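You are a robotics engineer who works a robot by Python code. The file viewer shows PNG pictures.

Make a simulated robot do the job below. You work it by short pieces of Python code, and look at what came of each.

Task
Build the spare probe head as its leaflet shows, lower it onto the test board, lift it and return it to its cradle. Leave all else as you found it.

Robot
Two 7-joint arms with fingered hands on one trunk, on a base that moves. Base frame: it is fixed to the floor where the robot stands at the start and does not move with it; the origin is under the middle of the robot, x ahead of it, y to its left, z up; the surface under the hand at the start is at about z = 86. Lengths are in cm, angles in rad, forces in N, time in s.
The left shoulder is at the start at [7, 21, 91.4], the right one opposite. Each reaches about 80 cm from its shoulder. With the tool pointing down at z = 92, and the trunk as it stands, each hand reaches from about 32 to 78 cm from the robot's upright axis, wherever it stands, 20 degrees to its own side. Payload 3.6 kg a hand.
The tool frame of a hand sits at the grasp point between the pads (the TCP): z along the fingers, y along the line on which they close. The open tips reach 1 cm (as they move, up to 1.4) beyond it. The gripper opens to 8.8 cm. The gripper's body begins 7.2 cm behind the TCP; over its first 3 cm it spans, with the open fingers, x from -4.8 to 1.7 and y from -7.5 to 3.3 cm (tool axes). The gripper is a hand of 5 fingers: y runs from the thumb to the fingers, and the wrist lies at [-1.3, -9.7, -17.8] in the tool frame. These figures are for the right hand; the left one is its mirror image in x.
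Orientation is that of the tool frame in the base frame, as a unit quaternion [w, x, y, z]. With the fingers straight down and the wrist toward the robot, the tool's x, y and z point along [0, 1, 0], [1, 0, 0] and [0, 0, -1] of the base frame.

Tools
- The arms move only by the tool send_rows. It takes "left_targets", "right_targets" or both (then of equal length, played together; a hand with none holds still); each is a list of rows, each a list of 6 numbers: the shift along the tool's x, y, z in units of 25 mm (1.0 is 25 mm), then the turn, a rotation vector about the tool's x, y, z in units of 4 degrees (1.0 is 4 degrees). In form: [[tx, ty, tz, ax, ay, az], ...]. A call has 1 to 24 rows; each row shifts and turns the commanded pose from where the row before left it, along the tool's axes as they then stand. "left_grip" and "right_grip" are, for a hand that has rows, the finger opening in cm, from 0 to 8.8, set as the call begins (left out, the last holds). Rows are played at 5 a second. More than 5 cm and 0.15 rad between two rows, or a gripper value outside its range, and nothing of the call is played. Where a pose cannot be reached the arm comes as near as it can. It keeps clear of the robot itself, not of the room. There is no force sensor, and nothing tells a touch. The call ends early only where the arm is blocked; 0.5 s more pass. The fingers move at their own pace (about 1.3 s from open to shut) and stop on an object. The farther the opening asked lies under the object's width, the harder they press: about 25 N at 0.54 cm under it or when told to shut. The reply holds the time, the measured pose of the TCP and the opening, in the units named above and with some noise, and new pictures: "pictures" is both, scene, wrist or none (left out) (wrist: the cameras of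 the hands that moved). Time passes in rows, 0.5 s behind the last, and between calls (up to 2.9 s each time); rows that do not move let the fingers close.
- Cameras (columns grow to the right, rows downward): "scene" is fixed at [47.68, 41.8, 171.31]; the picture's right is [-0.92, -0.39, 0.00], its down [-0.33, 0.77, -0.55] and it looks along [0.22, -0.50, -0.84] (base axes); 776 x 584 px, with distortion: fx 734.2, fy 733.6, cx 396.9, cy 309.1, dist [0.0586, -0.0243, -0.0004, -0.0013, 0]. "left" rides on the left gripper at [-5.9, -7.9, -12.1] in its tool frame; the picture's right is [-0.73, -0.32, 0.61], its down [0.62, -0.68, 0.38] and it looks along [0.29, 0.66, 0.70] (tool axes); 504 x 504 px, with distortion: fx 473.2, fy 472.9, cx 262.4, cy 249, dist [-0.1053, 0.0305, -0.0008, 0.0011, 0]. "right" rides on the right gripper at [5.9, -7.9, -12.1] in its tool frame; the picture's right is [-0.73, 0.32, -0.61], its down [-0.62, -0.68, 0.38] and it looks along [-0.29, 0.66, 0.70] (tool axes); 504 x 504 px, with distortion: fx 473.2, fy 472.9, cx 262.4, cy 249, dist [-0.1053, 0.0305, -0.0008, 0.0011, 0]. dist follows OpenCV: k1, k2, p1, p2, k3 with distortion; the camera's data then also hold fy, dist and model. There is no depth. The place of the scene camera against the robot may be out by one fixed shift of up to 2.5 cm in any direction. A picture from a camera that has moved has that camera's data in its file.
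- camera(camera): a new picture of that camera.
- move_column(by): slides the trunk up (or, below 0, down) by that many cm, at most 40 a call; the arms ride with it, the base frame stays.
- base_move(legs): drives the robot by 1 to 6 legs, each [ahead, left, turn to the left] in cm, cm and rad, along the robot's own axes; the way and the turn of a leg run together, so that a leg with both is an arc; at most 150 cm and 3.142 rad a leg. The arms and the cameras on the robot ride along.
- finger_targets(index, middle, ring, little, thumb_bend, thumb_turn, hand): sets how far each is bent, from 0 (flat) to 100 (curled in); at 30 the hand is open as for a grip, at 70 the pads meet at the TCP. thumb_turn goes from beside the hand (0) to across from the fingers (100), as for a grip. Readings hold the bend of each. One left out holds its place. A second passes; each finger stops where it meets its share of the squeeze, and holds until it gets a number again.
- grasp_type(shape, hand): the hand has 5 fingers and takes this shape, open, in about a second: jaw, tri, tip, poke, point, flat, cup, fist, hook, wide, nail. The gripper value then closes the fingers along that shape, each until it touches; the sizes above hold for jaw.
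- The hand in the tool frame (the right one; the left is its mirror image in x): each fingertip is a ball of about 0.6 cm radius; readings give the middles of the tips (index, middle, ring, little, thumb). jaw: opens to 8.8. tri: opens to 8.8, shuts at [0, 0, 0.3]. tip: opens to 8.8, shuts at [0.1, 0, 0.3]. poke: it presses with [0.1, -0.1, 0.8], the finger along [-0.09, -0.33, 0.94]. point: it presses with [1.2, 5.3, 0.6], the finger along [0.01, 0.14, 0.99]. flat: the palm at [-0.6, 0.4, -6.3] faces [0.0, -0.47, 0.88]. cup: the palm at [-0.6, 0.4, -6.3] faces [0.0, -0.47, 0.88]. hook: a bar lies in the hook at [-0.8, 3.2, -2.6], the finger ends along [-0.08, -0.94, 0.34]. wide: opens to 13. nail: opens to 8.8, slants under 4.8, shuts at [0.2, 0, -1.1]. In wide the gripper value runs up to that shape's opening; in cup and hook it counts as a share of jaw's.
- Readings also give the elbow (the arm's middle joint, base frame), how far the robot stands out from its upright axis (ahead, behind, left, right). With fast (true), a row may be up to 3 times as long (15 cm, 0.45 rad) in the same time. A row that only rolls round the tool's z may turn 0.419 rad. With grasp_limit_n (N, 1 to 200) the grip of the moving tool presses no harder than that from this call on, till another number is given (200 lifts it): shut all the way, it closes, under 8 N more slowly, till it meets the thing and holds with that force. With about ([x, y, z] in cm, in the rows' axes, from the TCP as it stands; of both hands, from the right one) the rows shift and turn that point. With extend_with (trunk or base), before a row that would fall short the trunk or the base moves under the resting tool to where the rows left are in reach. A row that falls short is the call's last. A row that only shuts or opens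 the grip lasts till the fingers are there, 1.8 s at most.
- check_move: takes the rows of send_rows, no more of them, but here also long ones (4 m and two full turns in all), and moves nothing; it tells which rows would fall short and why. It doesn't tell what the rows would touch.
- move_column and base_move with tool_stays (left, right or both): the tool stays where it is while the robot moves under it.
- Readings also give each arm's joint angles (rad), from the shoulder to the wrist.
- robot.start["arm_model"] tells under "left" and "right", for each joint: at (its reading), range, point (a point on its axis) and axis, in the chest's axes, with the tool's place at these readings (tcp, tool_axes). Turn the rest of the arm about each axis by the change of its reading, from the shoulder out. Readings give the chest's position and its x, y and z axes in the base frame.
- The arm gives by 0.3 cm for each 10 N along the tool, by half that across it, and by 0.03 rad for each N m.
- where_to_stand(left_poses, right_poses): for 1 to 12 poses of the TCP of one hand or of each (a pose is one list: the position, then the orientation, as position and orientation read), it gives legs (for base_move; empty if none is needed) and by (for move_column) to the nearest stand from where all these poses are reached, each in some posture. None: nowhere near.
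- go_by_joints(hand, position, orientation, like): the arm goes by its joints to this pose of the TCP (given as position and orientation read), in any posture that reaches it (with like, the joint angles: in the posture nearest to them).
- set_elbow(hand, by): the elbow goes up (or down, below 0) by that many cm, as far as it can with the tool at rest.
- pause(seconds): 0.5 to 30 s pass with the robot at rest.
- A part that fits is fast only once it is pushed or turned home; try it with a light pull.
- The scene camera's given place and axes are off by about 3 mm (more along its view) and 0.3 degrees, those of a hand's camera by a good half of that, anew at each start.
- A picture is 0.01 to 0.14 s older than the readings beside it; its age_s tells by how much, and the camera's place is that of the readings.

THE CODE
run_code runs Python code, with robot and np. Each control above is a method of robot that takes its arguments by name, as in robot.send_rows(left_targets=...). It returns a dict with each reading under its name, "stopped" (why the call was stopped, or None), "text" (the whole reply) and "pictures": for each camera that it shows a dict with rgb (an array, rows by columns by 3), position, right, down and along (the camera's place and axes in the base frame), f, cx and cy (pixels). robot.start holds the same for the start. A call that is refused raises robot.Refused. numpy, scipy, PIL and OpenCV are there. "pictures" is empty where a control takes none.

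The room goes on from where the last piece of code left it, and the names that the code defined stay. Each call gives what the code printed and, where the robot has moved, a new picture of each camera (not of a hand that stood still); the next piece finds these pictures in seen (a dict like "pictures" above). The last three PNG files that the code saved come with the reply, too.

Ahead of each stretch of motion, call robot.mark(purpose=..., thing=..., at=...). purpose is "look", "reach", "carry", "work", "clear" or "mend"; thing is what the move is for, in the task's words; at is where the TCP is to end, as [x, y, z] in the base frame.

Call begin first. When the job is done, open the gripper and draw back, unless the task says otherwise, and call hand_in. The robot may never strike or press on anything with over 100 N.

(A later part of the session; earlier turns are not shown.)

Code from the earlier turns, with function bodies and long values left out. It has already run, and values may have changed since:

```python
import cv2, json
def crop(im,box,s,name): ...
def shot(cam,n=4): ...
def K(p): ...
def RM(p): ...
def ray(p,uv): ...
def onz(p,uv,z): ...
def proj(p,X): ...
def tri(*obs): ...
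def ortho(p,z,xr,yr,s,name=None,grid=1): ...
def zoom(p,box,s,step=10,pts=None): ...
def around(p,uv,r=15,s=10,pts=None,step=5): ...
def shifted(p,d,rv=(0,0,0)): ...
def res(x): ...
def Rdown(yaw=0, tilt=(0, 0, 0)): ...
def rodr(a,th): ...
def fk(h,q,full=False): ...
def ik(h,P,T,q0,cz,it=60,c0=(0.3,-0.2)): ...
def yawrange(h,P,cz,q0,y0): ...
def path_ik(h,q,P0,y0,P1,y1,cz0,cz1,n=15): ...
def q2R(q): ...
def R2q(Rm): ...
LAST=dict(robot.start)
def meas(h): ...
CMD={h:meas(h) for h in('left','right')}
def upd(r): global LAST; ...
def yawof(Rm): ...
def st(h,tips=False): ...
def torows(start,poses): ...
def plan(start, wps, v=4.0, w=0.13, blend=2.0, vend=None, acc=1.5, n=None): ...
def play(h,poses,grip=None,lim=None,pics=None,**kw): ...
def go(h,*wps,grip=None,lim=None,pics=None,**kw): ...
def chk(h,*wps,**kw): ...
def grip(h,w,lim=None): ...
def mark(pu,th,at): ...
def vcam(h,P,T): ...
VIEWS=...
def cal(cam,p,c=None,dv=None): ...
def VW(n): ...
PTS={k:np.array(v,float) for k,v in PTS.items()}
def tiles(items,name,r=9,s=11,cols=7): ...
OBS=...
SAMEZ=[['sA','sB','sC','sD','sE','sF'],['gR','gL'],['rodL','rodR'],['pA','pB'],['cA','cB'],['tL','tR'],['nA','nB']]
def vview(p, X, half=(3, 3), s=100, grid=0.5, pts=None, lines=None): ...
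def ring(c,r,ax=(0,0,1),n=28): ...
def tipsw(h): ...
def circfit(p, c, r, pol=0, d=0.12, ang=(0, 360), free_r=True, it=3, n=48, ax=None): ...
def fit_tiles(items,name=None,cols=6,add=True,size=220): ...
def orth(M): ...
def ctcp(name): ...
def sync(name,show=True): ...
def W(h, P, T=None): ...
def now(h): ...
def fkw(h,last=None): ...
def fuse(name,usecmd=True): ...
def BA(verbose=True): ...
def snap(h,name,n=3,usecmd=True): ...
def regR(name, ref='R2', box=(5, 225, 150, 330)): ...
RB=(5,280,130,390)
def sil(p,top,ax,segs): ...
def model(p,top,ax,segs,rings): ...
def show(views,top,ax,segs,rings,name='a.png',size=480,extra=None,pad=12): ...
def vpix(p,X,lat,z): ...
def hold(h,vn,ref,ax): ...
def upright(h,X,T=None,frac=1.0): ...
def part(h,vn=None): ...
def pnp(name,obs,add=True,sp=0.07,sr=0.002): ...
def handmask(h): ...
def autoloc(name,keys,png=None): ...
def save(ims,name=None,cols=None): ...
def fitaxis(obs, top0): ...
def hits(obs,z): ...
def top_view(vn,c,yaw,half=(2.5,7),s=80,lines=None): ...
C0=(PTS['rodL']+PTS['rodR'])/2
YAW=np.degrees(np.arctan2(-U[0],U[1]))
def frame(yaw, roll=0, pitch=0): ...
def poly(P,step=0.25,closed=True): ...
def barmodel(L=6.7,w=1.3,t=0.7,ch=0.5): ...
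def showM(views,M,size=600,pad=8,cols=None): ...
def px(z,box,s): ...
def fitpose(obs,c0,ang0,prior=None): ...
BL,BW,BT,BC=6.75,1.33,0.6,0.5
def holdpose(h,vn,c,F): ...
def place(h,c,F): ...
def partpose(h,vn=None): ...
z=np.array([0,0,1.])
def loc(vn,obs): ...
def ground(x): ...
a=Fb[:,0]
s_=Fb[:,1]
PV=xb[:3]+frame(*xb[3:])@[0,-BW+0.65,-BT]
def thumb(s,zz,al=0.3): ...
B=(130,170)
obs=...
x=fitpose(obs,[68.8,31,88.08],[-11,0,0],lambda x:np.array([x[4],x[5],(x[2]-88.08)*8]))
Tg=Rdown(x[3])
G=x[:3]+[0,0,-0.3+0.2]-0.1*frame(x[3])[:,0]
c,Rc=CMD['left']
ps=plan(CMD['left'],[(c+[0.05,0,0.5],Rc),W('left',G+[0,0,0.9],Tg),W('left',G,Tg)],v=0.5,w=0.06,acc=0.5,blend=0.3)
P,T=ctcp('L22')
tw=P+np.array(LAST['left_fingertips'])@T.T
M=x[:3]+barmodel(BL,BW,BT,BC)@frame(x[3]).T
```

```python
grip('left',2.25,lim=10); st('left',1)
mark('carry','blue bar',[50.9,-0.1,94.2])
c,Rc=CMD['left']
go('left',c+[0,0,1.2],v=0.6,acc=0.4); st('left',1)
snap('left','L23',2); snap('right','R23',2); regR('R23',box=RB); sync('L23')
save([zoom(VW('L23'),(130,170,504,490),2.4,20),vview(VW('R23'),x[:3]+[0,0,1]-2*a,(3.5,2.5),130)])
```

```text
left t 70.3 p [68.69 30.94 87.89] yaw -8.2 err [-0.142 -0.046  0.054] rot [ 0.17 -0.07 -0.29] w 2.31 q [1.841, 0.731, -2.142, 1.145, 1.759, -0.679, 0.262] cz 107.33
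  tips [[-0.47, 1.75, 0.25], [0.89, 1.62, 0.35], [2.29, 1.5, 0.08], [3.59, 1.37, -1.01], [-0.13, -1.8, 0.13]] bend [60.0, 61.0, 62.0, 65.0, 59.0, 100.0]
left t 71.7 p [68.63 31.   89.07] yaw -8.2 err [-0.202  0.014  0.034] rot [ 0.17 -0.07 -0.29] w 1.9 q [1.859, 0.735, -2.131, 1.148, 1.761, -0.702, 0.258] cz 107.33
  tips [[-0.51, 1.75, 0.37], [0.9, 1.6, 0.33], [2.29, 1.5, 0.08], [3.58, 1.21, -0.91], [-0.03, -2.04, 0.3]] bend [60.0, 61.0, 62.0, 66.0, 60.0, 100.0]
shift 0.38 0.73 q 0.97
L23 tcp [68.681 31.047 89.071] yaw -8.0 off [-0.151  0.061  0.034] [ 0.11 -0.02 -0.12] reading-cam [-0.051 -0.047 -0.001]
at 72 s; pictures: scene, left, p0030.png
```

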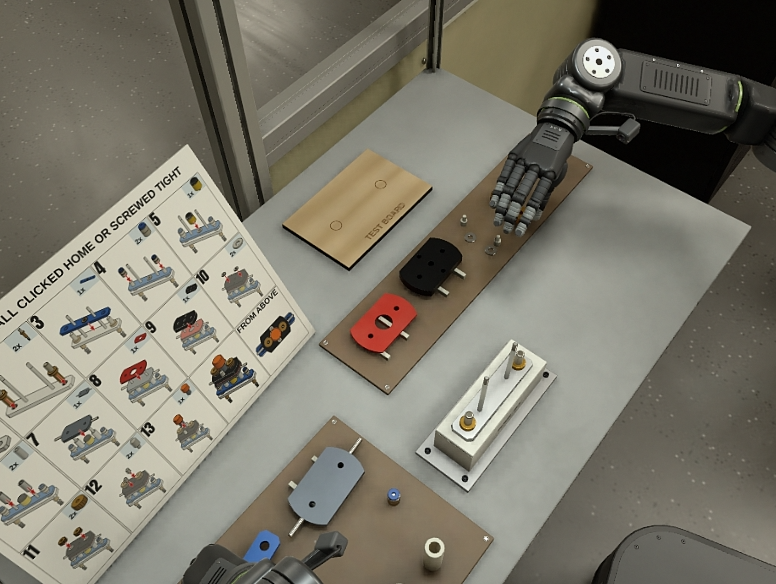

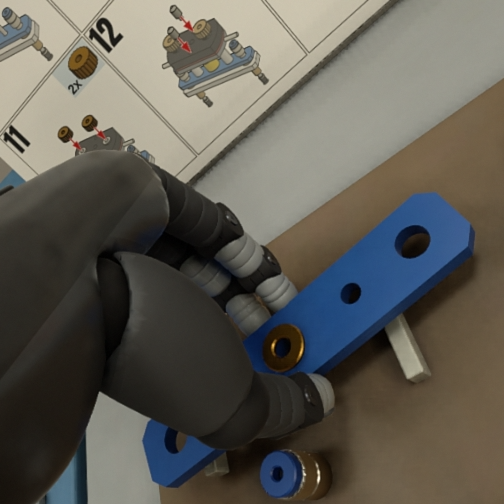

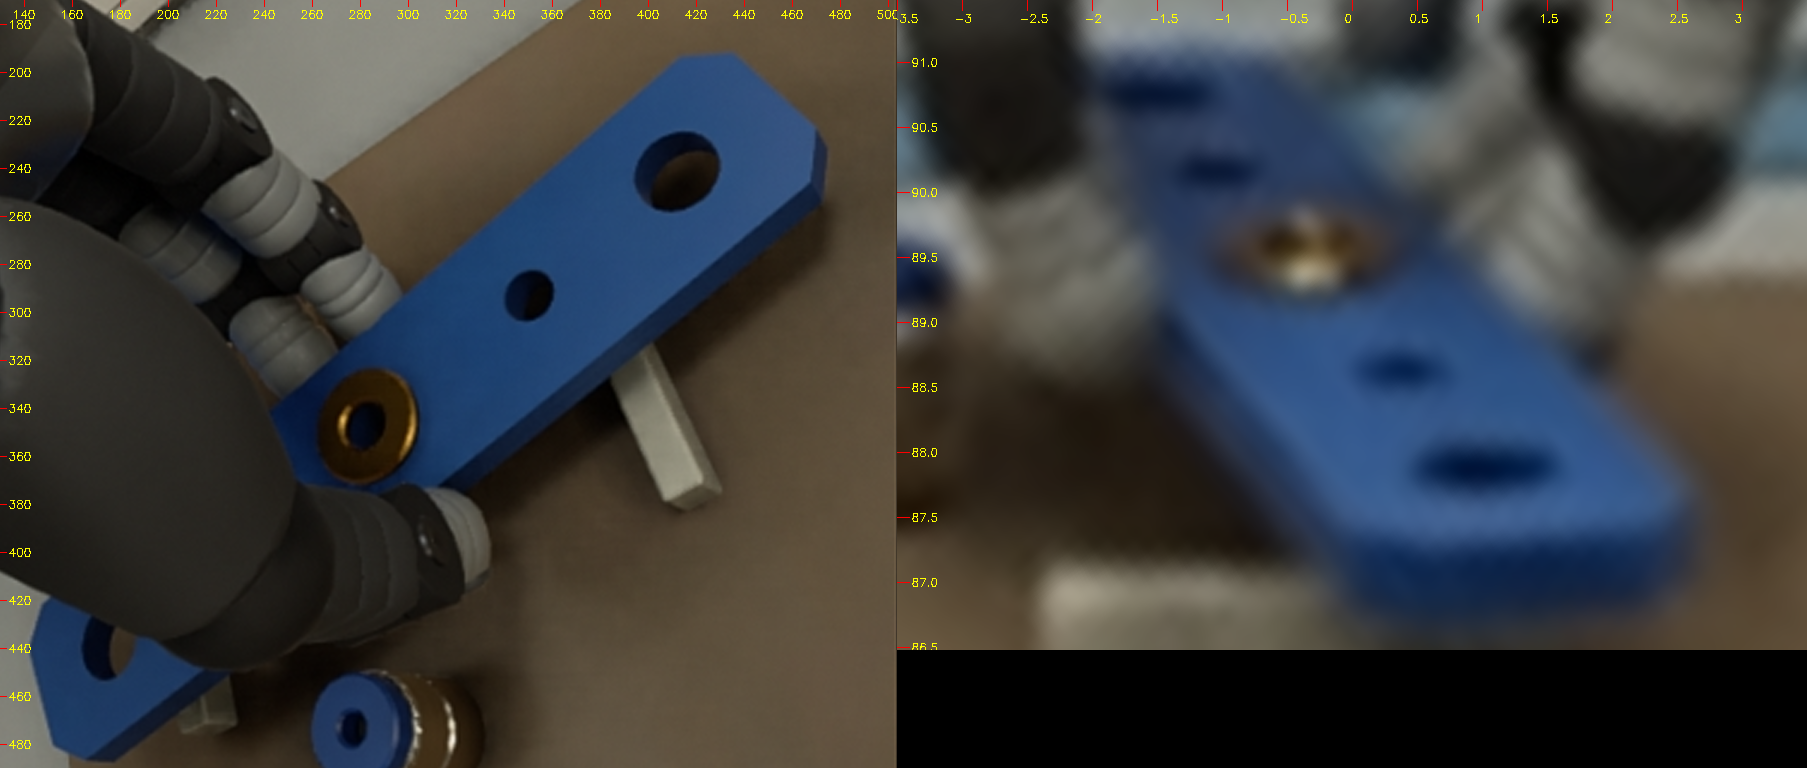

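```python
B=(130,170)
def barobs(vn,pts): return [(vn,m,px(p,B,2.4)) for m,p in pts]
obs=barobs('L23',[((-2.8,0,0),(529,295)),((-5.2,0,0),(677,171.5)),((0,0,0.18),(364,424)),((-BL+BC,BW,0),(683,56)),((-BL,BW-BC,0),(734,53)),((-BL,-BW+BC,0),(816,127)),((-BL+BC,-BW,0),(811,185)),((-BL+BC,-BW,-BT),(823,203)),((BL,-BW+BC,0),(53,745)),((BL,BW-BC,0),(31,647)),((BL-BC,BW,0),(45,603)),((BL-BC,-BW,0),(92,757)),((BL-BC,-BW,-BT),(113,761))])
x=fitpose(obs,[68.6,31.2,89.2],[-6,0,0]); holdpose('left','L23',x[:3],frame(*x[3:]))
F0=frame(YAW); ct=np.r_[C0[:2],101.5]
c,Rc=CMD['left']
go('left',c+[0,0,5],place('left',ct+[5,12,1.5],F0),place('left',ct+[0,0.5,1.3],F0),place('left',ct,F0),v=3,acc=1.0,blend=4); st('left',1)
snap('left','L24',3); snap('right','R24',3); regR('R24',box=RB); snap('scene','S7',3)
o=autoloc('L24',['sA','sB','cA','gL','gR','sC']); sync('L24')
c,F=partpose('left','L24'); print(c,F[:,0],F[:,2])
M=c+barmodel(BL,BW,BT,BC)@F.T
rods=np.r_[ring(PTS['rodL'],0.3,n=10),ring(PTS['rodR'],0.3,n=10)]
showM(['L24','R24','S7'],np.r_[M,rods],size=620,pad=14)
```

```text
pose [68.49 31.22 88.94 -4.12  0.94  1.97] res [ 0.6 -0.3 -0.5  0.2 -0.1 -0.5 -1.3  0.4 -0.6 -0.4  0.5  0.8  0.  -0.8  0.7  0.5  0.5 -0.   0.1 -0.9  0.2 -1.3 -3.1  1.3  0.7  0.8]
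in hand [ 0.142 -0.21   0.133] [ 0.958  1.834 -3.889]
left t 76.7 p [ 51.09  -0.24 101.71] yaw -19.0 err [-0.125  0.148  0.104] rot [-0.25 -0.23  0.01] w 2.04 q [2.323, 0.394, -2.066, 1.868, 1.58, -0.878, 1.187] cz 107.36
  tips [[-0.51, 1.75, 0.37], [0.9, 1.6, 0.33], [2.27, 1.41, 0.05], [3.58, 1.21, -0.91], [-0.03, -2.04, 0.3]] bend [60.0, 61.0, 63.0, 66.0, 59.0, 100.0]
shift 0.95 -0.08 q 0.97
L24 dv [-0.01  0.01  0.  ] [0.02 0.01 0.  ] {'gL': 0.0}
L24 tcp [ 51.186  -0.236 101.719] yaw -19.0 off [-0.028  0.151  0.113] [-0.08 -0.11  0.03] reading-cam [-0.096 -0.004 -0.009]
[ 51.035  -0.039 101.578] [ 0.261  0.965 -0.003] [-0.002  0.003  1.   ]
at 77 s; pictures: scene, left, p0031.png
```

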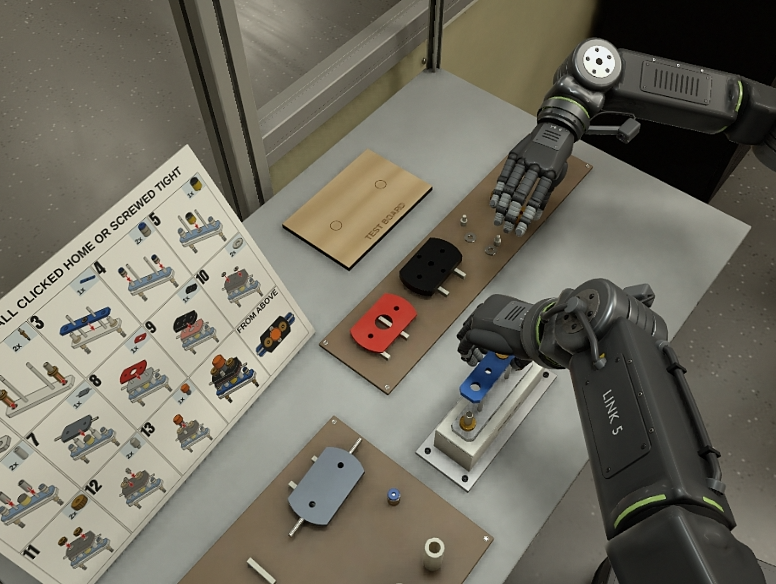

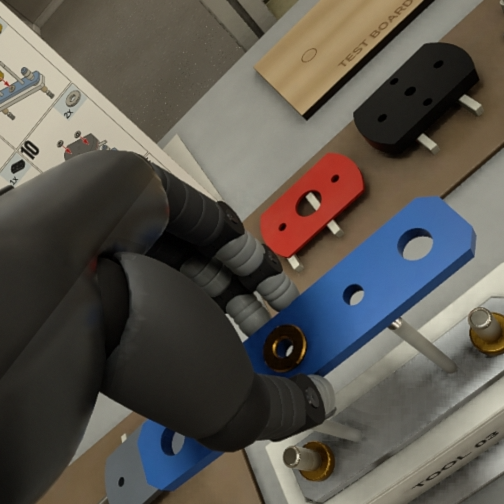

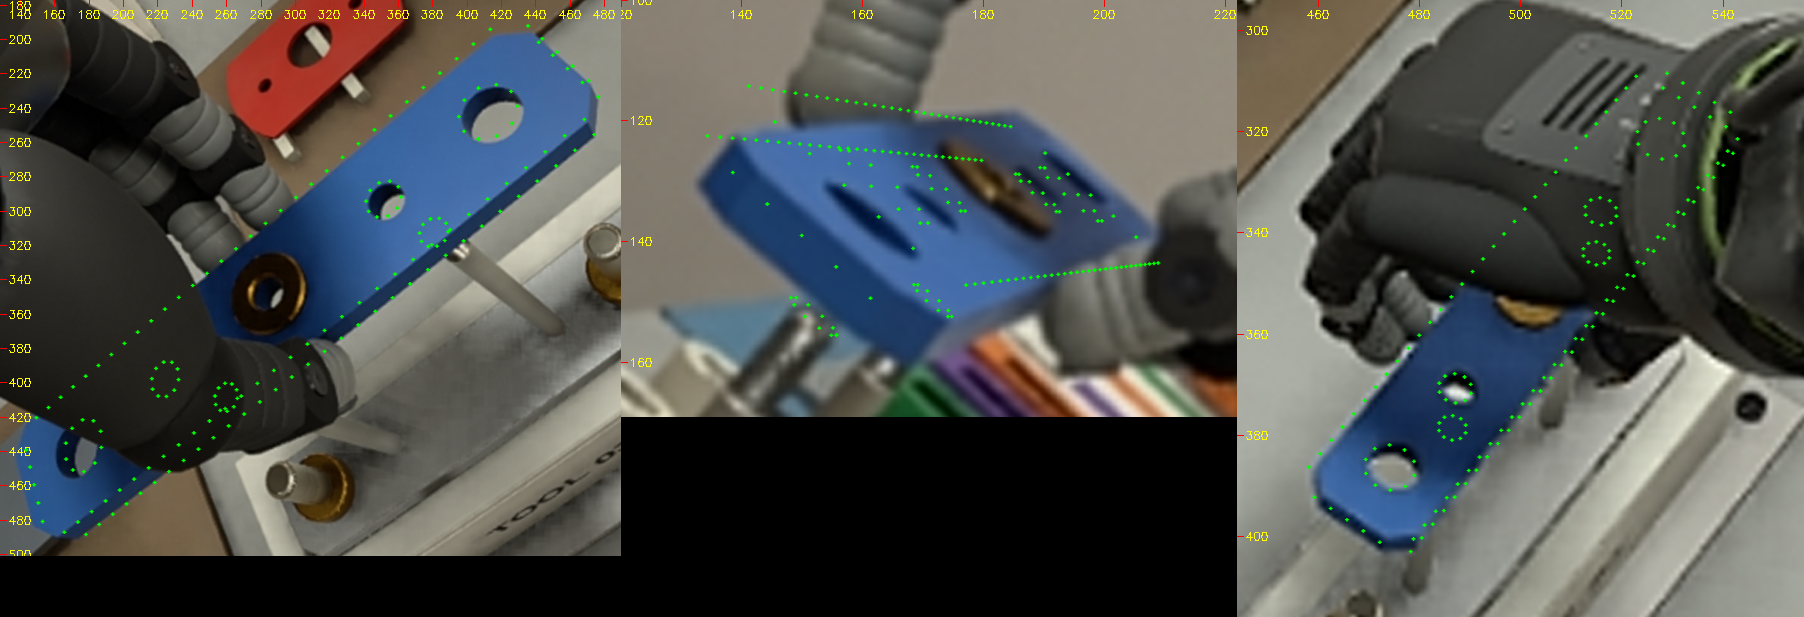

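```python
save([zoom(VW('L24'),(330,185,504,385),4.2,10),zoom(VW('L24'),(125,400,365,504),4.2,10)])
save([zoom(VW('R24'),(125,110,215,175),11,5),zoom(VW('S7'),(452,350,522,420),10,5)])
```

```text
at 77 s; pictures: p0032.png, p0033.png
```

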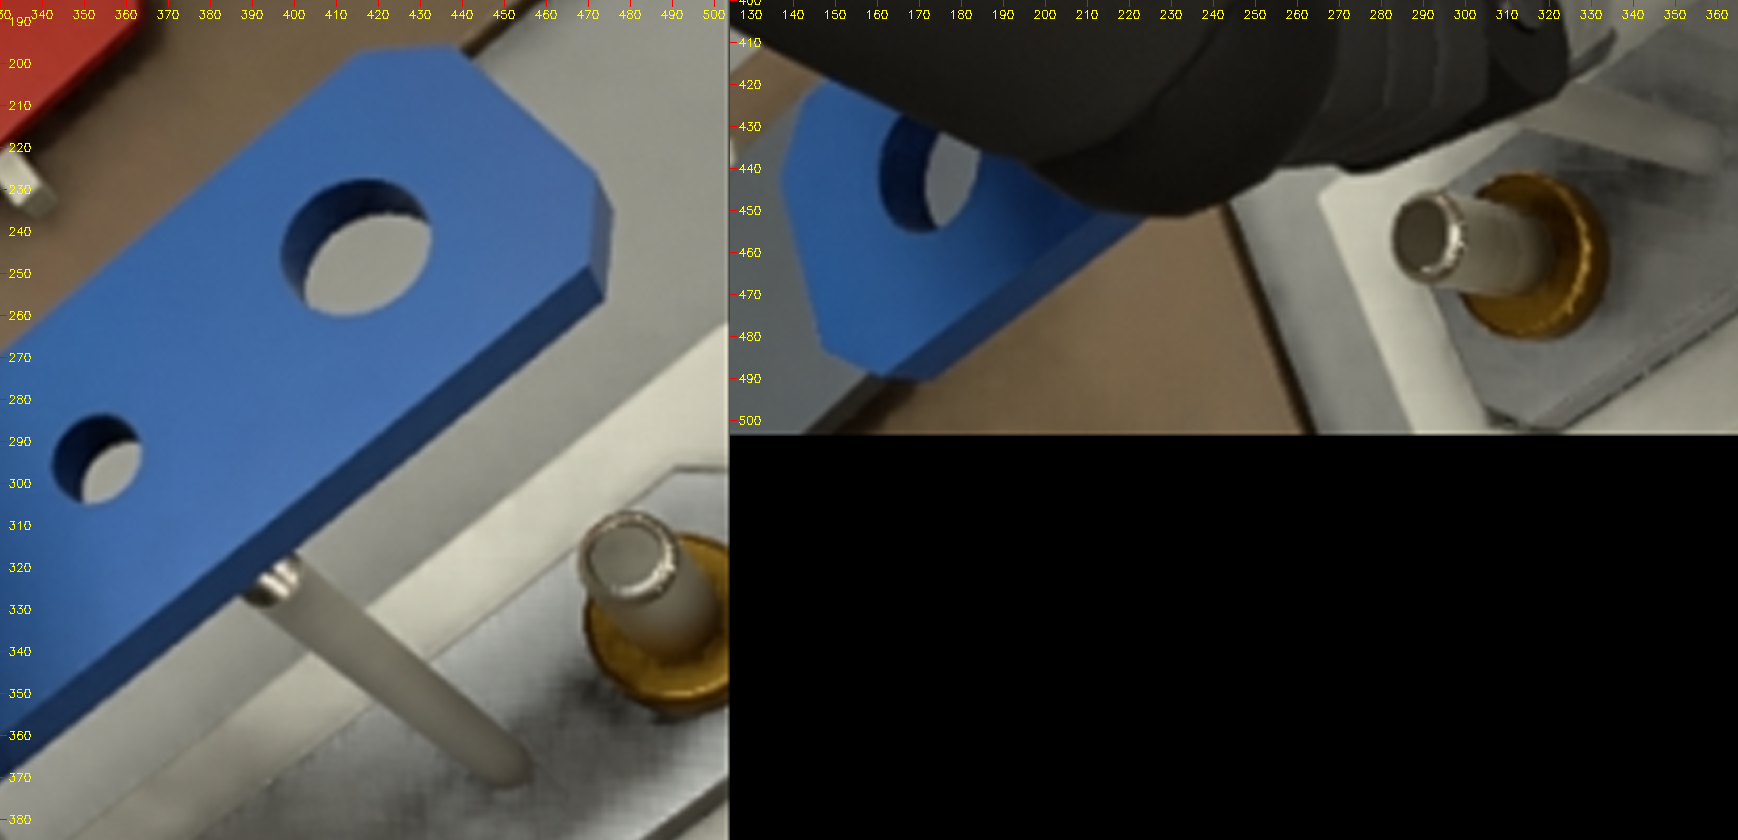

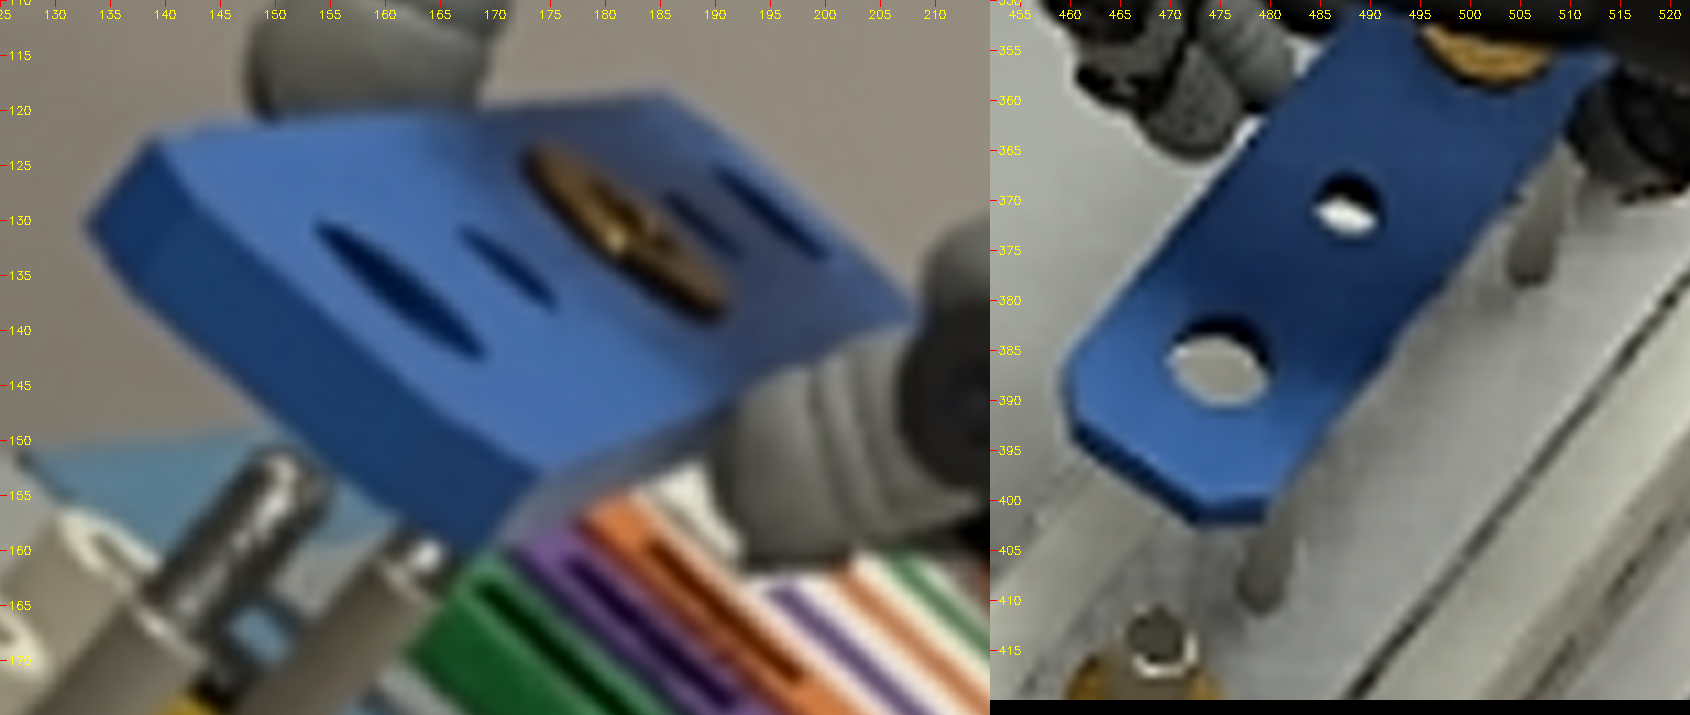

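```python
def toR2(vn,uv): return (uv[0]-VIEWS[vn][1]['cx']+VIEWS['R2'][1]['cx'],uv[1]-VIEWS[vn][1]['cy']+VIEWS['R2'][1]['cy'])
PTS['qL']=np.array([52.4,4.9,94.3]); PTS['qR']=np.array([49.55,-5.2,94.3]); PTS['rbR']=np.r_[PTS['rodR'][:2],91.8]
p=VW('R12')
OBS['qR']={'L24':(479.5,317),'R2':toR2('R12',vpix(p,PTS['hR'],0.0,94.36))}
OBS['qL']={'L24':(290.7,455.8),'S':(468.8,413.4),'R2':toR2('R12',vpix(p,PTS['hR'],1.63,97.33))}
OBS['tL']['L24']=(309.6,54.3)
SAMEZ.append(['qL','qR'])
for k in('bR2','bR1','bL1'): OBS.pop(k)
SAMEZ.remove(['bR2','bR1','bL1'])
BA(); sync('L24')
print('rod base',proj(VW('L24'),np.r_[PTS['rodR'][:2],91.8]),'seen (451,366.5)')
obs=[('L24',m,uv) for m,uv in [((-2.8,0,0),(353.1,294.2)),((-5.2,0,0),(414.8,243.8)),((-BL+BC,BW,0),(415.5,197.5)),((-BL,BW-BC,0),(438.5,195.5)),((-BL,-BW+BC,0),(471.8,225.5)),((-BL+BC,-BW,0),(470,247.6)),((-BL+BC,-BW,-BT),(474,256.5)),((BL,-BW+BC,0),(147,482.4)),((BL,BW-BC,0),(137,442.5)),((BL-BC,-BW,-BT),(173,490.5))]]
obs+=[('R24',m,uv) for m,uv in [((-5.2,0,0),(161.4,136.4)),((-2.8,0,0),(171.1,134.6)),((2.8,0,0),(189,130.5)),((5.2,0,0),(195.1,129.3))]]
obs+=[('S7',(2.8,0,0),(487.8,370.4)),('S7',(5.2,0,0),(475,386.1))]
x=fitpose(obs,c,[YAW,0,0]); holdpose('left','L24',x[:3],frame(*x[3:]))
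C0=(PTS['rodL']+PTS['rodR'])/2; U=PTS['rodL']-PTS['rodR']; print(np.linalg.norm(U)); U[2]=0; U/=np.linalg.norm(U); V=np.array([U[1],-U[0],0]); YAW=np.degrees(np.arctan2(-U[0],U[1])); print(C0,YAW)
print('probes rel',(PTS['qL']-C0)@frame(YAW),(PTS['qR']-C0)@frame(YAW))
```

```text
scene [-1.739 -0.395 -0.242] [-0.216 -0.17   0.1  ]
left [-0.165  0.11   0.071] [-0.211 -0.038  0.075]
right [ 0.065  0.039 -0.145] [ 0.082 -0.096  0.05 ]
sA [74.3  -1.14 86.72] {}; sB [64.07  1.69 86.72] {}; sC [68.19  8.71 86.71] {}; sD [ 50.79 -46.47  86.72] {}; sE [45.99 14.89 86.73] {}; sF [ 61.01 -49.38  86.72] {}; gR [64.66 14.02 88.1 ] {}; gL [65.63 19.53 88.11] {}; rodL [51.65  2.57 99.75] {}; rodR [50.17 -2.83 99.75] {}; hR [49.55 -5.2  91.84] {}; pA [50.67 19.58 94.55] {}; pB [52.31 25.35 94.56] {'R2': 0.7}; cA [57.41 14.93 88.65] {}; cB [65.64 33.55 88.67] {}; barC [70.97 31.61 88.06] {}; tL [ 81.73 -19.76  86.98] {}; tR [ 78.98 -29.87  86.98] {}; nA [ 61.28 -34.03  88.28] {}; nB [ 57.2  -31.92  88.28] {}; hL [52.31  4.92 91.82] {}; qR [49.57 -5.21 94.4 ] {}; qL [52.45  4.75 94.38] {'R2': 2.4}; 
L24 tcp [ 51.248  -0.26  101.675] yaw -19.0 off [0.033 0.127 0.069] [-0.03 -0.11  0.03] reading-cam [-0.158  0.02   0.035]
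rod base [451.005 369.404] seen (451,366.5)
pose [ 51.07  -0.09 101.53 -13.98   0.91   2.75] res [ 0.3 -0.9 -0.8 -0.3 -0.1  0.1 -1.3  0.1  0.6  0.5  0.1 -0.1  1.1  0.6  0.1  1.   0.7 -1.2 -0.2  0.9  0.4  0.2  0.5 -0.1  0.5  0.2  0.4  0.1 -0.4
 -0.5 -0.  -0.8]
in hand [ 0.108 -0.225  0.135] [ 2.096  4.659 -5.033]
5.605388283068301
[50.91  -0.129 99.748] -15.324504633174982
probes rel [ 5.117  0.193 -5.367] [-5.257  0.048 -5.352]
at 77 s; pictures: none, as the robot has not moved
```

```python
def shift(a,b,box,m=4):
    x0,y0,x1,y1=box
    def gm(n): i=cv2.GaussianBlur(cv2.cvtColor(VIEWS[n][1]['rgb'],7).astype(np.float32),(0,0),0.8); return i
    A=gm(a);Bm=gm(b); M=cv2.matchTemplate(Bm[y0-m:y1+m,x0-m:x1+m],A[y0:y1,x0:x1],cv2.TM_CCOEFF_NORMED); j,i=np.unravel_index(M[1:-1,1:-1].argmax(),(2*m-1,2*m-1)); i+=1;j+=1
    return np.array([i-m+(M[j,i-1]-M[j,i+1])/(2*(M[j,i-1]-2*M[j,i]+M[j,i+1])),j-m+(M[j-1,i]-M[j+1,i])/(2*(M[j-1,i]-2*M[j,i]+M[j+1,i])),M.max()])
for n in('S6',): print('scene rodL top',shift('S',n,(479,372,494,390)),'rodR top',shift('S',n,(508,337,522,354)),'base',shift('S',n,(473,400,486,414)),shift('S',n,(500,370,511,382)),'cradle',shift('S',n,(420,440,470,490)))
for n in('R12','R22'): print('right rodR',shift('R2',n,(135,148,158,172)),'rodL',shift('R2',n,(158,144,178,168)),'cradle',shift('R2',n,RB),'plate corner',shift('R2',n,(25,238,42,256)))
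fr=np.r_[[np.r_[PTS[k][:2],zz] for k in('rodL','rodR') for zz in np.arange(92,99.8,0.4)]]
def rodsil(p,k,z0=91.84,z1=99.6): return sil(p,PTS[k],[0,0,1],[(99.75-z1,99.75-z0,0.3)])
save([zoom(VW('L24'),(370,300,470,385),7,10,pts=proj(VW('L24'),np.r_[rodsil(VW('L24'),'rodR'),ring(np.r_[PTS['rodR'][:2],91.84],0.3,n=12)])),zoom(VW('R22'),(70,140,180,255),6,10,pts=proj(VW('R22'),np.r_[rodsil(VW('R22'),'rodR'),rodsil(VW('R22'),'rodL')]))])
```

```text
scene rodL top [-0.16  -0.336  0.987] rodR top [ 0.301 -0.723  0.871] base [-0.007 -0.668  0.985] [ 0.057 -0.078  0.99 ] cradle [-0.021 -0.057  0.391]
right rodR [0.968 0.175 0.699] rodL [1.086 0.432 0.958] cradle [0.429 0.576 0.995] plate corner [0.534 1.194 0.983]
right rodR [0.884 0.062 0.722] rodL [1.023 0.353 0.96 ] cradle [0.372 0.566 0.995] plate corner [0.462 0.605 0.982]
at 77 s; pictures: p0034.png
```

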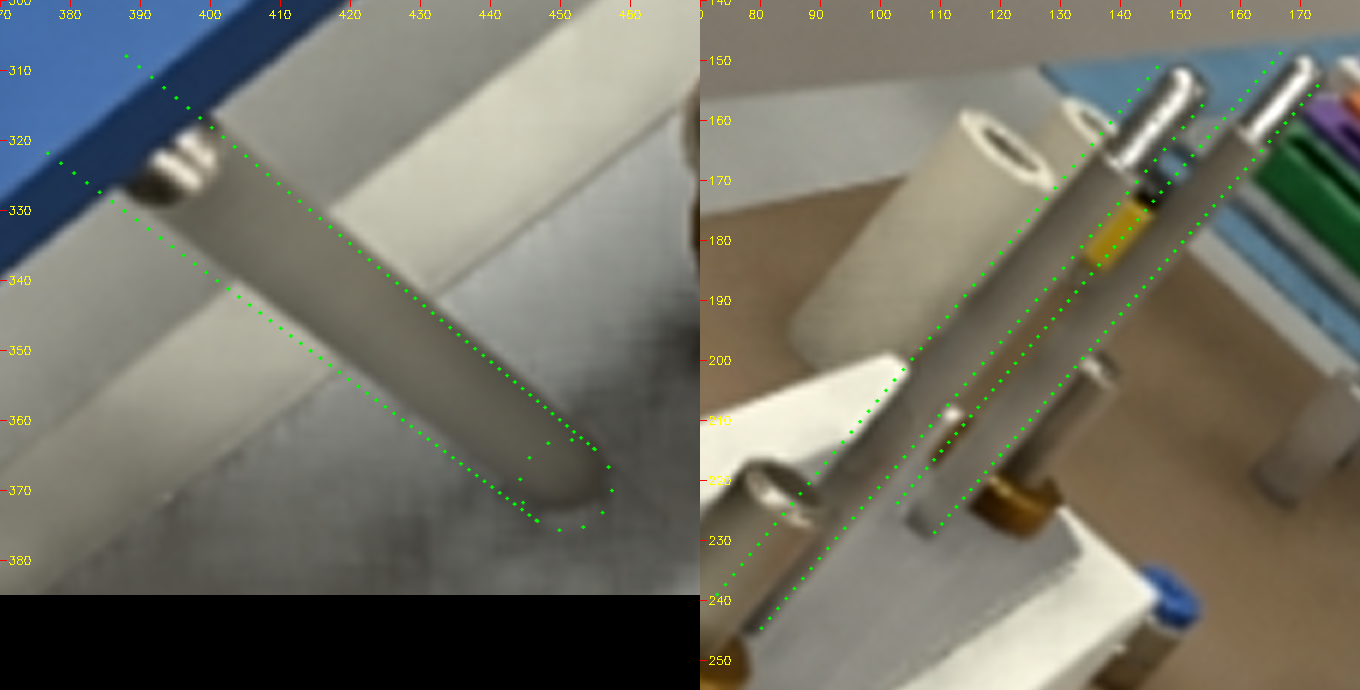

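```python
CC=C0+0.04*V-0.03*U; F0=frame(YAW)
def at(zz): return np.r_[CC[:2],zz]
ps=plan(CMD['left'],[place('left',at(100.75),F0)],v=0.5,w=0.03,acc=0.4)
ps+=plan(ps[-1],[place('left',at(99.3),F0)],v=0.3,acc=0.3)
play('left',ps); st('left',1)
snap('left','L25',2); snap('right','R25',2); regR('R25',box=RB); sync('L25')
c,F=partpose('left','L25'); print(c)
M=c+barmodel(BL,BW,BT,BC)@F.T
showM(['L25','R25'],np.r_[M,rods],size=750,pad=14)
```

```text
left t 78.8 p [50.79 -0.32 99.61] yaw -20.5 err [-0.29   0.143  0.226] rot [ 0.13  0.1  -0.17] w 2.0 q [2.279, 0.422, -2.082, 1.918, 1.485, -0.813, 1.253] cz 107.36
  tips [[-0.47, 1.6, 0.26], [0.9, 1.44, 0.28], [2.27, 1.44, 0.02], [3.58, 1.21, -0.91], [-0.1, -1.91, 0.31]] bend [60.0, 62.0, 62.0, 66.0, 60.0, 100.0]
shift 0.86 0.11 q 0.98
L25 tcp [50.869 -0.364 99.489] yaw -20.4 off [-0.211  0.099  0.105] [ 0.11  0.08 -0.09] reading-cam [-0.079  0.044  0.121]
[50.696 -0.197 99.337]
at 79 s; pictures: scene, left, p0035.png
```

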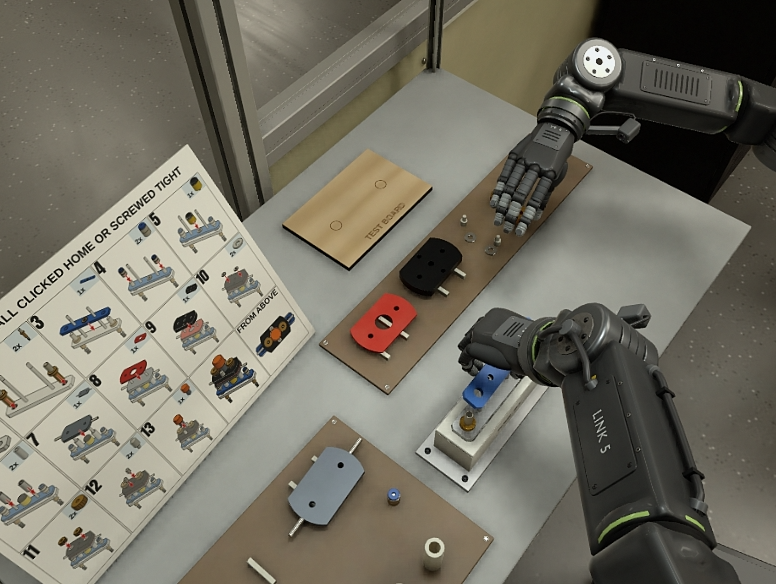

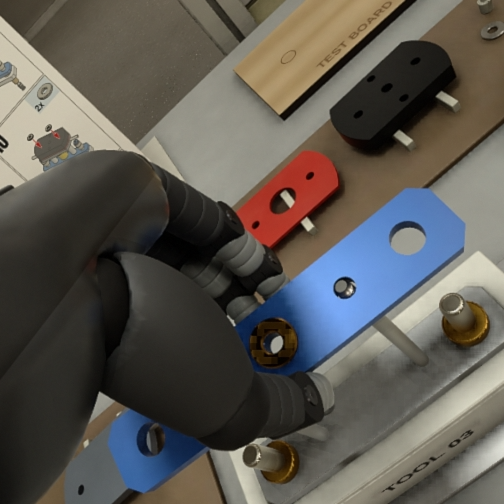

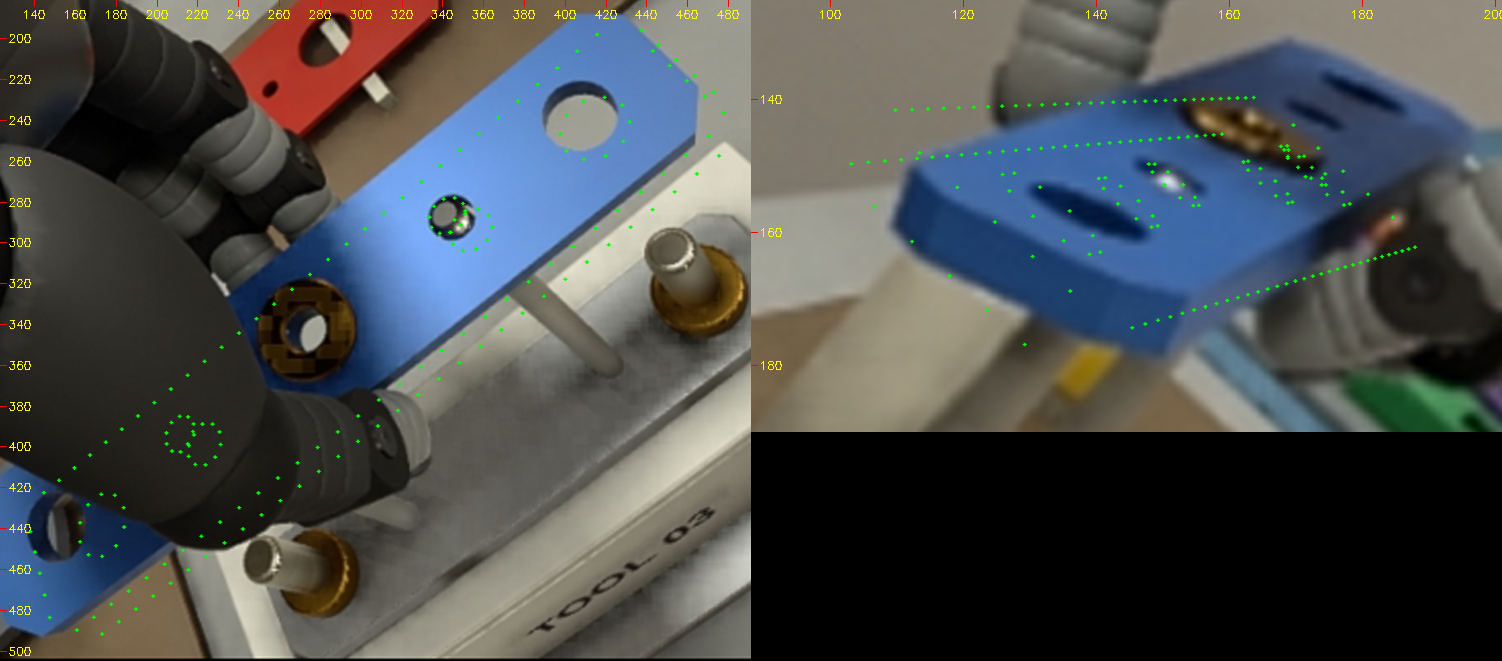

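```python
snap('scene','S8',4)
save([zoom(VW('L25'),(320,175,504,385),3.6,10),zoom(VW('L25'),(100,400,340,504),3.6,10)])
save([zoom(VW('R25'),(100,120,210,195),9.5,5),zoom(VW('S8'),(452,355,522,430),10,5)])
```

```text
at 79 s; pictures: p0036.png, p0037.png
```

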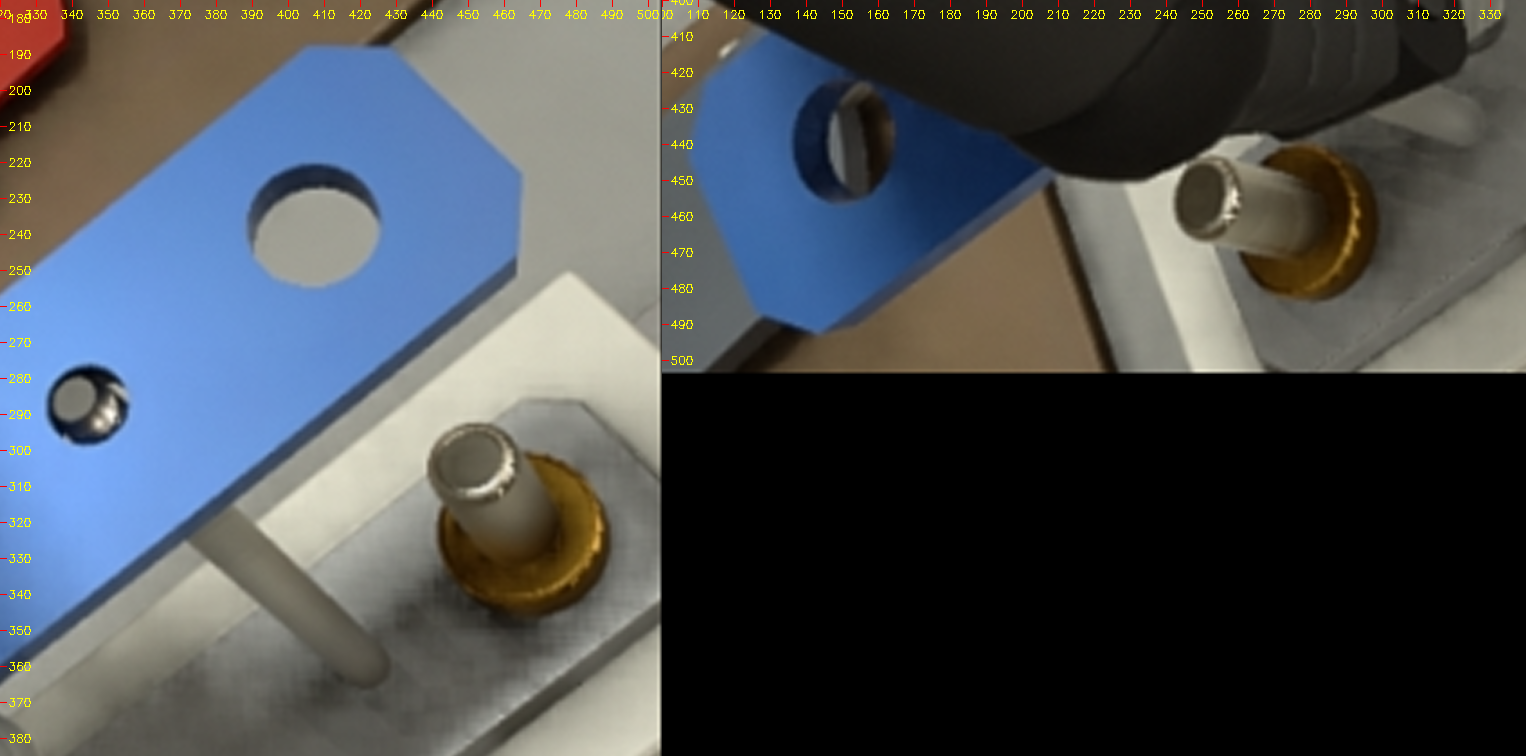

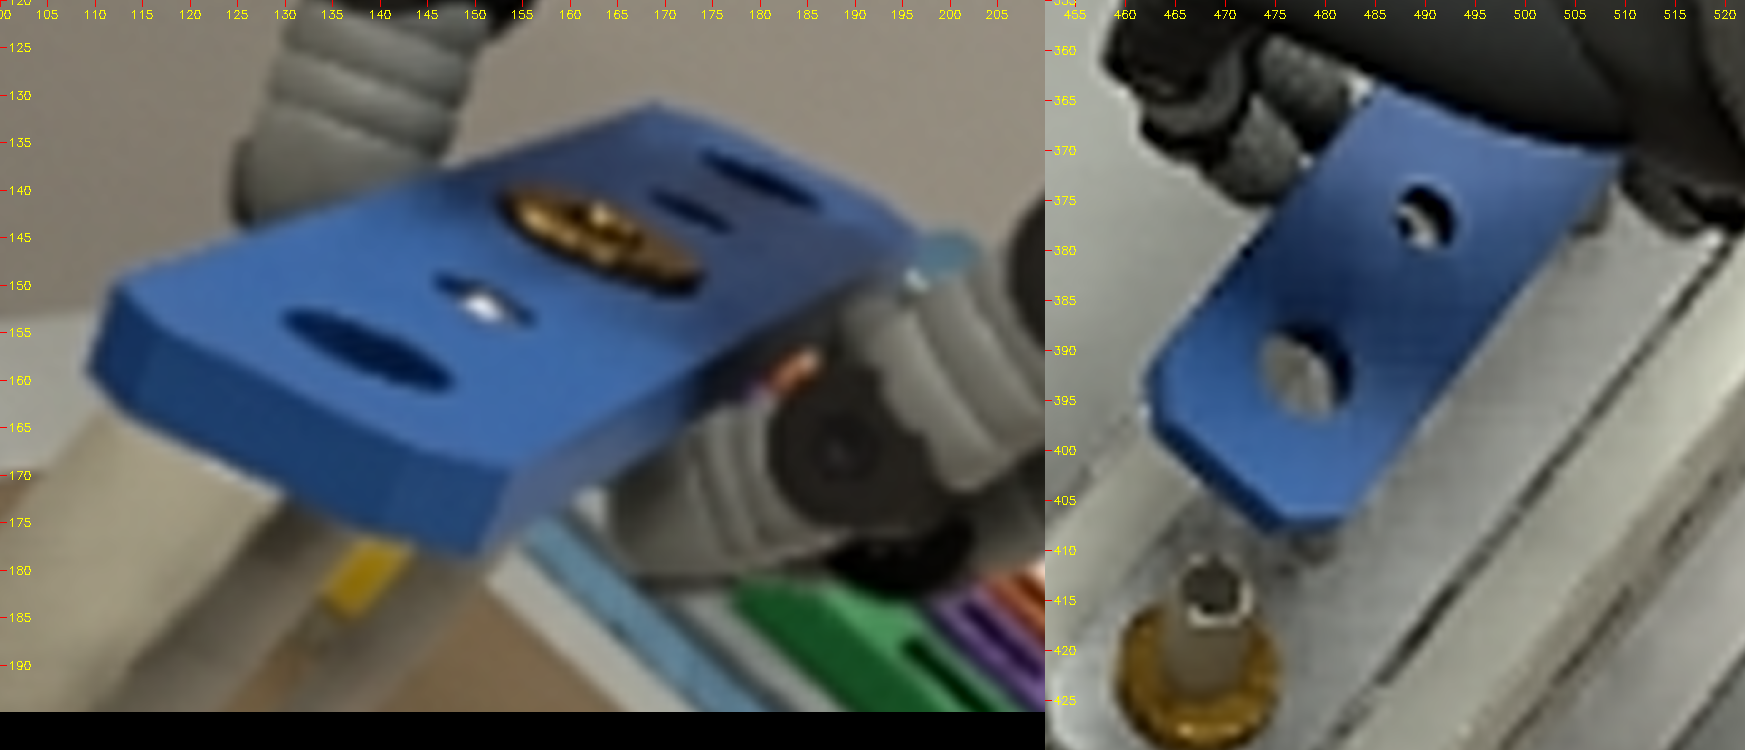

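```python
pnp('L25',{'qR':(450.7,302.8),'qL':(250.5,454.5),'rodR':(340.2,285.6),'tL':(288.8,56.3)}); sync('L25')
obs=[('L25',m,uv) for m,uv in [((-2.8,0,0),(344.5,287.3)),((-5.2,0,0),(407.3,237.7)),((-BL+BC,BW,0),(405,187.5)),((-BL,BW-BC,0),(428.5,187.5)),((-BL,-BW+BC,0),(465,223)),((-BL+BC,-BW,0),(463.6,246.4)),((5.2,0,0),(150.3,439)),((BL,-BW+BC,0),(127.5,487)),((BL-BC,-BW,0),(144,492.5))]]
obs+=[('R25',m,uv) for m,uv in [((-5.2,0,0),(138.8,156.9)),((-2.8,0,0),(151.2,151.6)),((2.8,0,0),(172.9,142.3)),((5.2,0,0),(180.2,139))]]
obs+=[('S8',(2.8,0,0),(490,376.8)),('S8',(5.2,0,0),(478.2,392.1))]
x=fitpose(obs,c,[YAW,0,0]); F=frame(*x[3:])
for m in[(2.8,0,-0.6),(-2.8,0,-0.6),(2.8,0,0),(-2.8,0,0)]: print(m,(x[:3]+F@m-CC)@F0)
P,T=ctcp('L25'); tw=P+np.array(LAST['left_fingertips'])@T.T; print('tips in bar frame',((tw-x[:3])@F).round(2))
```

```text
L25 dv [ 0.03 -0.08 -0.07] [-0.03  0.09 -0.03] {'qR': 0.4, 'qL': 1.1, 'rodR': 2.4, 'tL': 0.3}
L25 tcp [50.919 -0.43  99.439] yaw -20.4 off [-0.161  0.033  0.055] [ 0.15 -0.02 -0.08] reading-cam [-0.129  0.11   0.171]
pose [ 50.72  -0.21  99.98 -14.64 -16.53   4.96] res [ 0.  -0.4 -0.9 -0.3 -0.4 -0.3 -0.7 -0.1  0.9  0.8  1.1 -0.   0.2 -0.7 -1.   0.2  0.   0.7 -0.3 -0.1 -0.7  0.2 -0.5  0.4 -0.4  0.6 -0.3 -0.1 -0.2
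 -0.4]
(2.8, 0, -0.6) [ 2.74  -0.138 -0.106]
(-2.8, 0, -0.6) [-2.837  0.067 -0.57 ]
(2.8, 0, 0) [ 2.686 -0.307  0.467]
(-2.8, 0, 0) [-2.891 -0.103  0.003]
tips in bar frame [[-0.91  1.53 -1.12]
 [ 0.45  1.47 -1.36]
 [ 1.84  1.64 -1.37]
 [ 3.3   1.76 -0.67]
 [-0.13 -1.84 -0.4 ]]
at 79 s; pictures: none, as the robot has not moved
```

```python
holdpose('left','L25',x[:3],F)
mark('mend','blue bar',at(99.5))
P0=x.copy(); ps=[]
for t in np.linspace(0,1,9)[1:]:
    u=t*t*(3-2*t); Fu=frame(P0[3]*(1-u)+YAW*u,P0[4]*(1-u),P0[5]*(1-u)); cu=P0[:3]*(1-u)+(at(99.95)+0.03*V)*u+[0,0,0.12*np.sin(np.pi*u)]
    ps.append(place('left',cu,Fu))
play('left',ps); st('left',1)
snap('left','L26',2); snap('right','R26',2); regR('R26',box=RB); sync('L26'); snap('scene','S9',3)
c,F=partpose('left','L26'); print(c)
M=c+barmodel(BL,BW,BT,BC)@F.T
showM(['L26','R26','S9'],np.r_[M,rods],size=620,pad=14)
```

```text
in hand [ 0.09  -0.245 -0.562] [-14.359  10.264  -5.755]
left t 80.6 p [50.94 -0.51 99.39] yaw -22.4 err [-0.218 -0.076  0.072] rot [ 0.06 -0.3  -0.04] w 1.99 q [2.15, 0.408, -1.981, 1.672, 1.908, -0.967, 0.869] cz 107.41
  tips [[-0.47, 1.6, 0.26], [0.9, 1.44, 0.28], [2.27, 1.44, 0.02], [3.58, 1.21, -0.91], [-0.1, -1.91, 0.31]] bend [61.0, 62.0, 62.0, 66.0, 60.0, 100.0]
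shift 0.74 0.14 q 0.96
L26 tcp [50.988 -0.435 99.346] yaw -22.4 off [-0.17  -0.001  0.029] [ 0.08 -0.14 -0.02] reading-cam [-0.048 -0.075  0.044]
[50.959 -0.21  99.923]
at 81 s; pictures: scene, left, p0038.png
```

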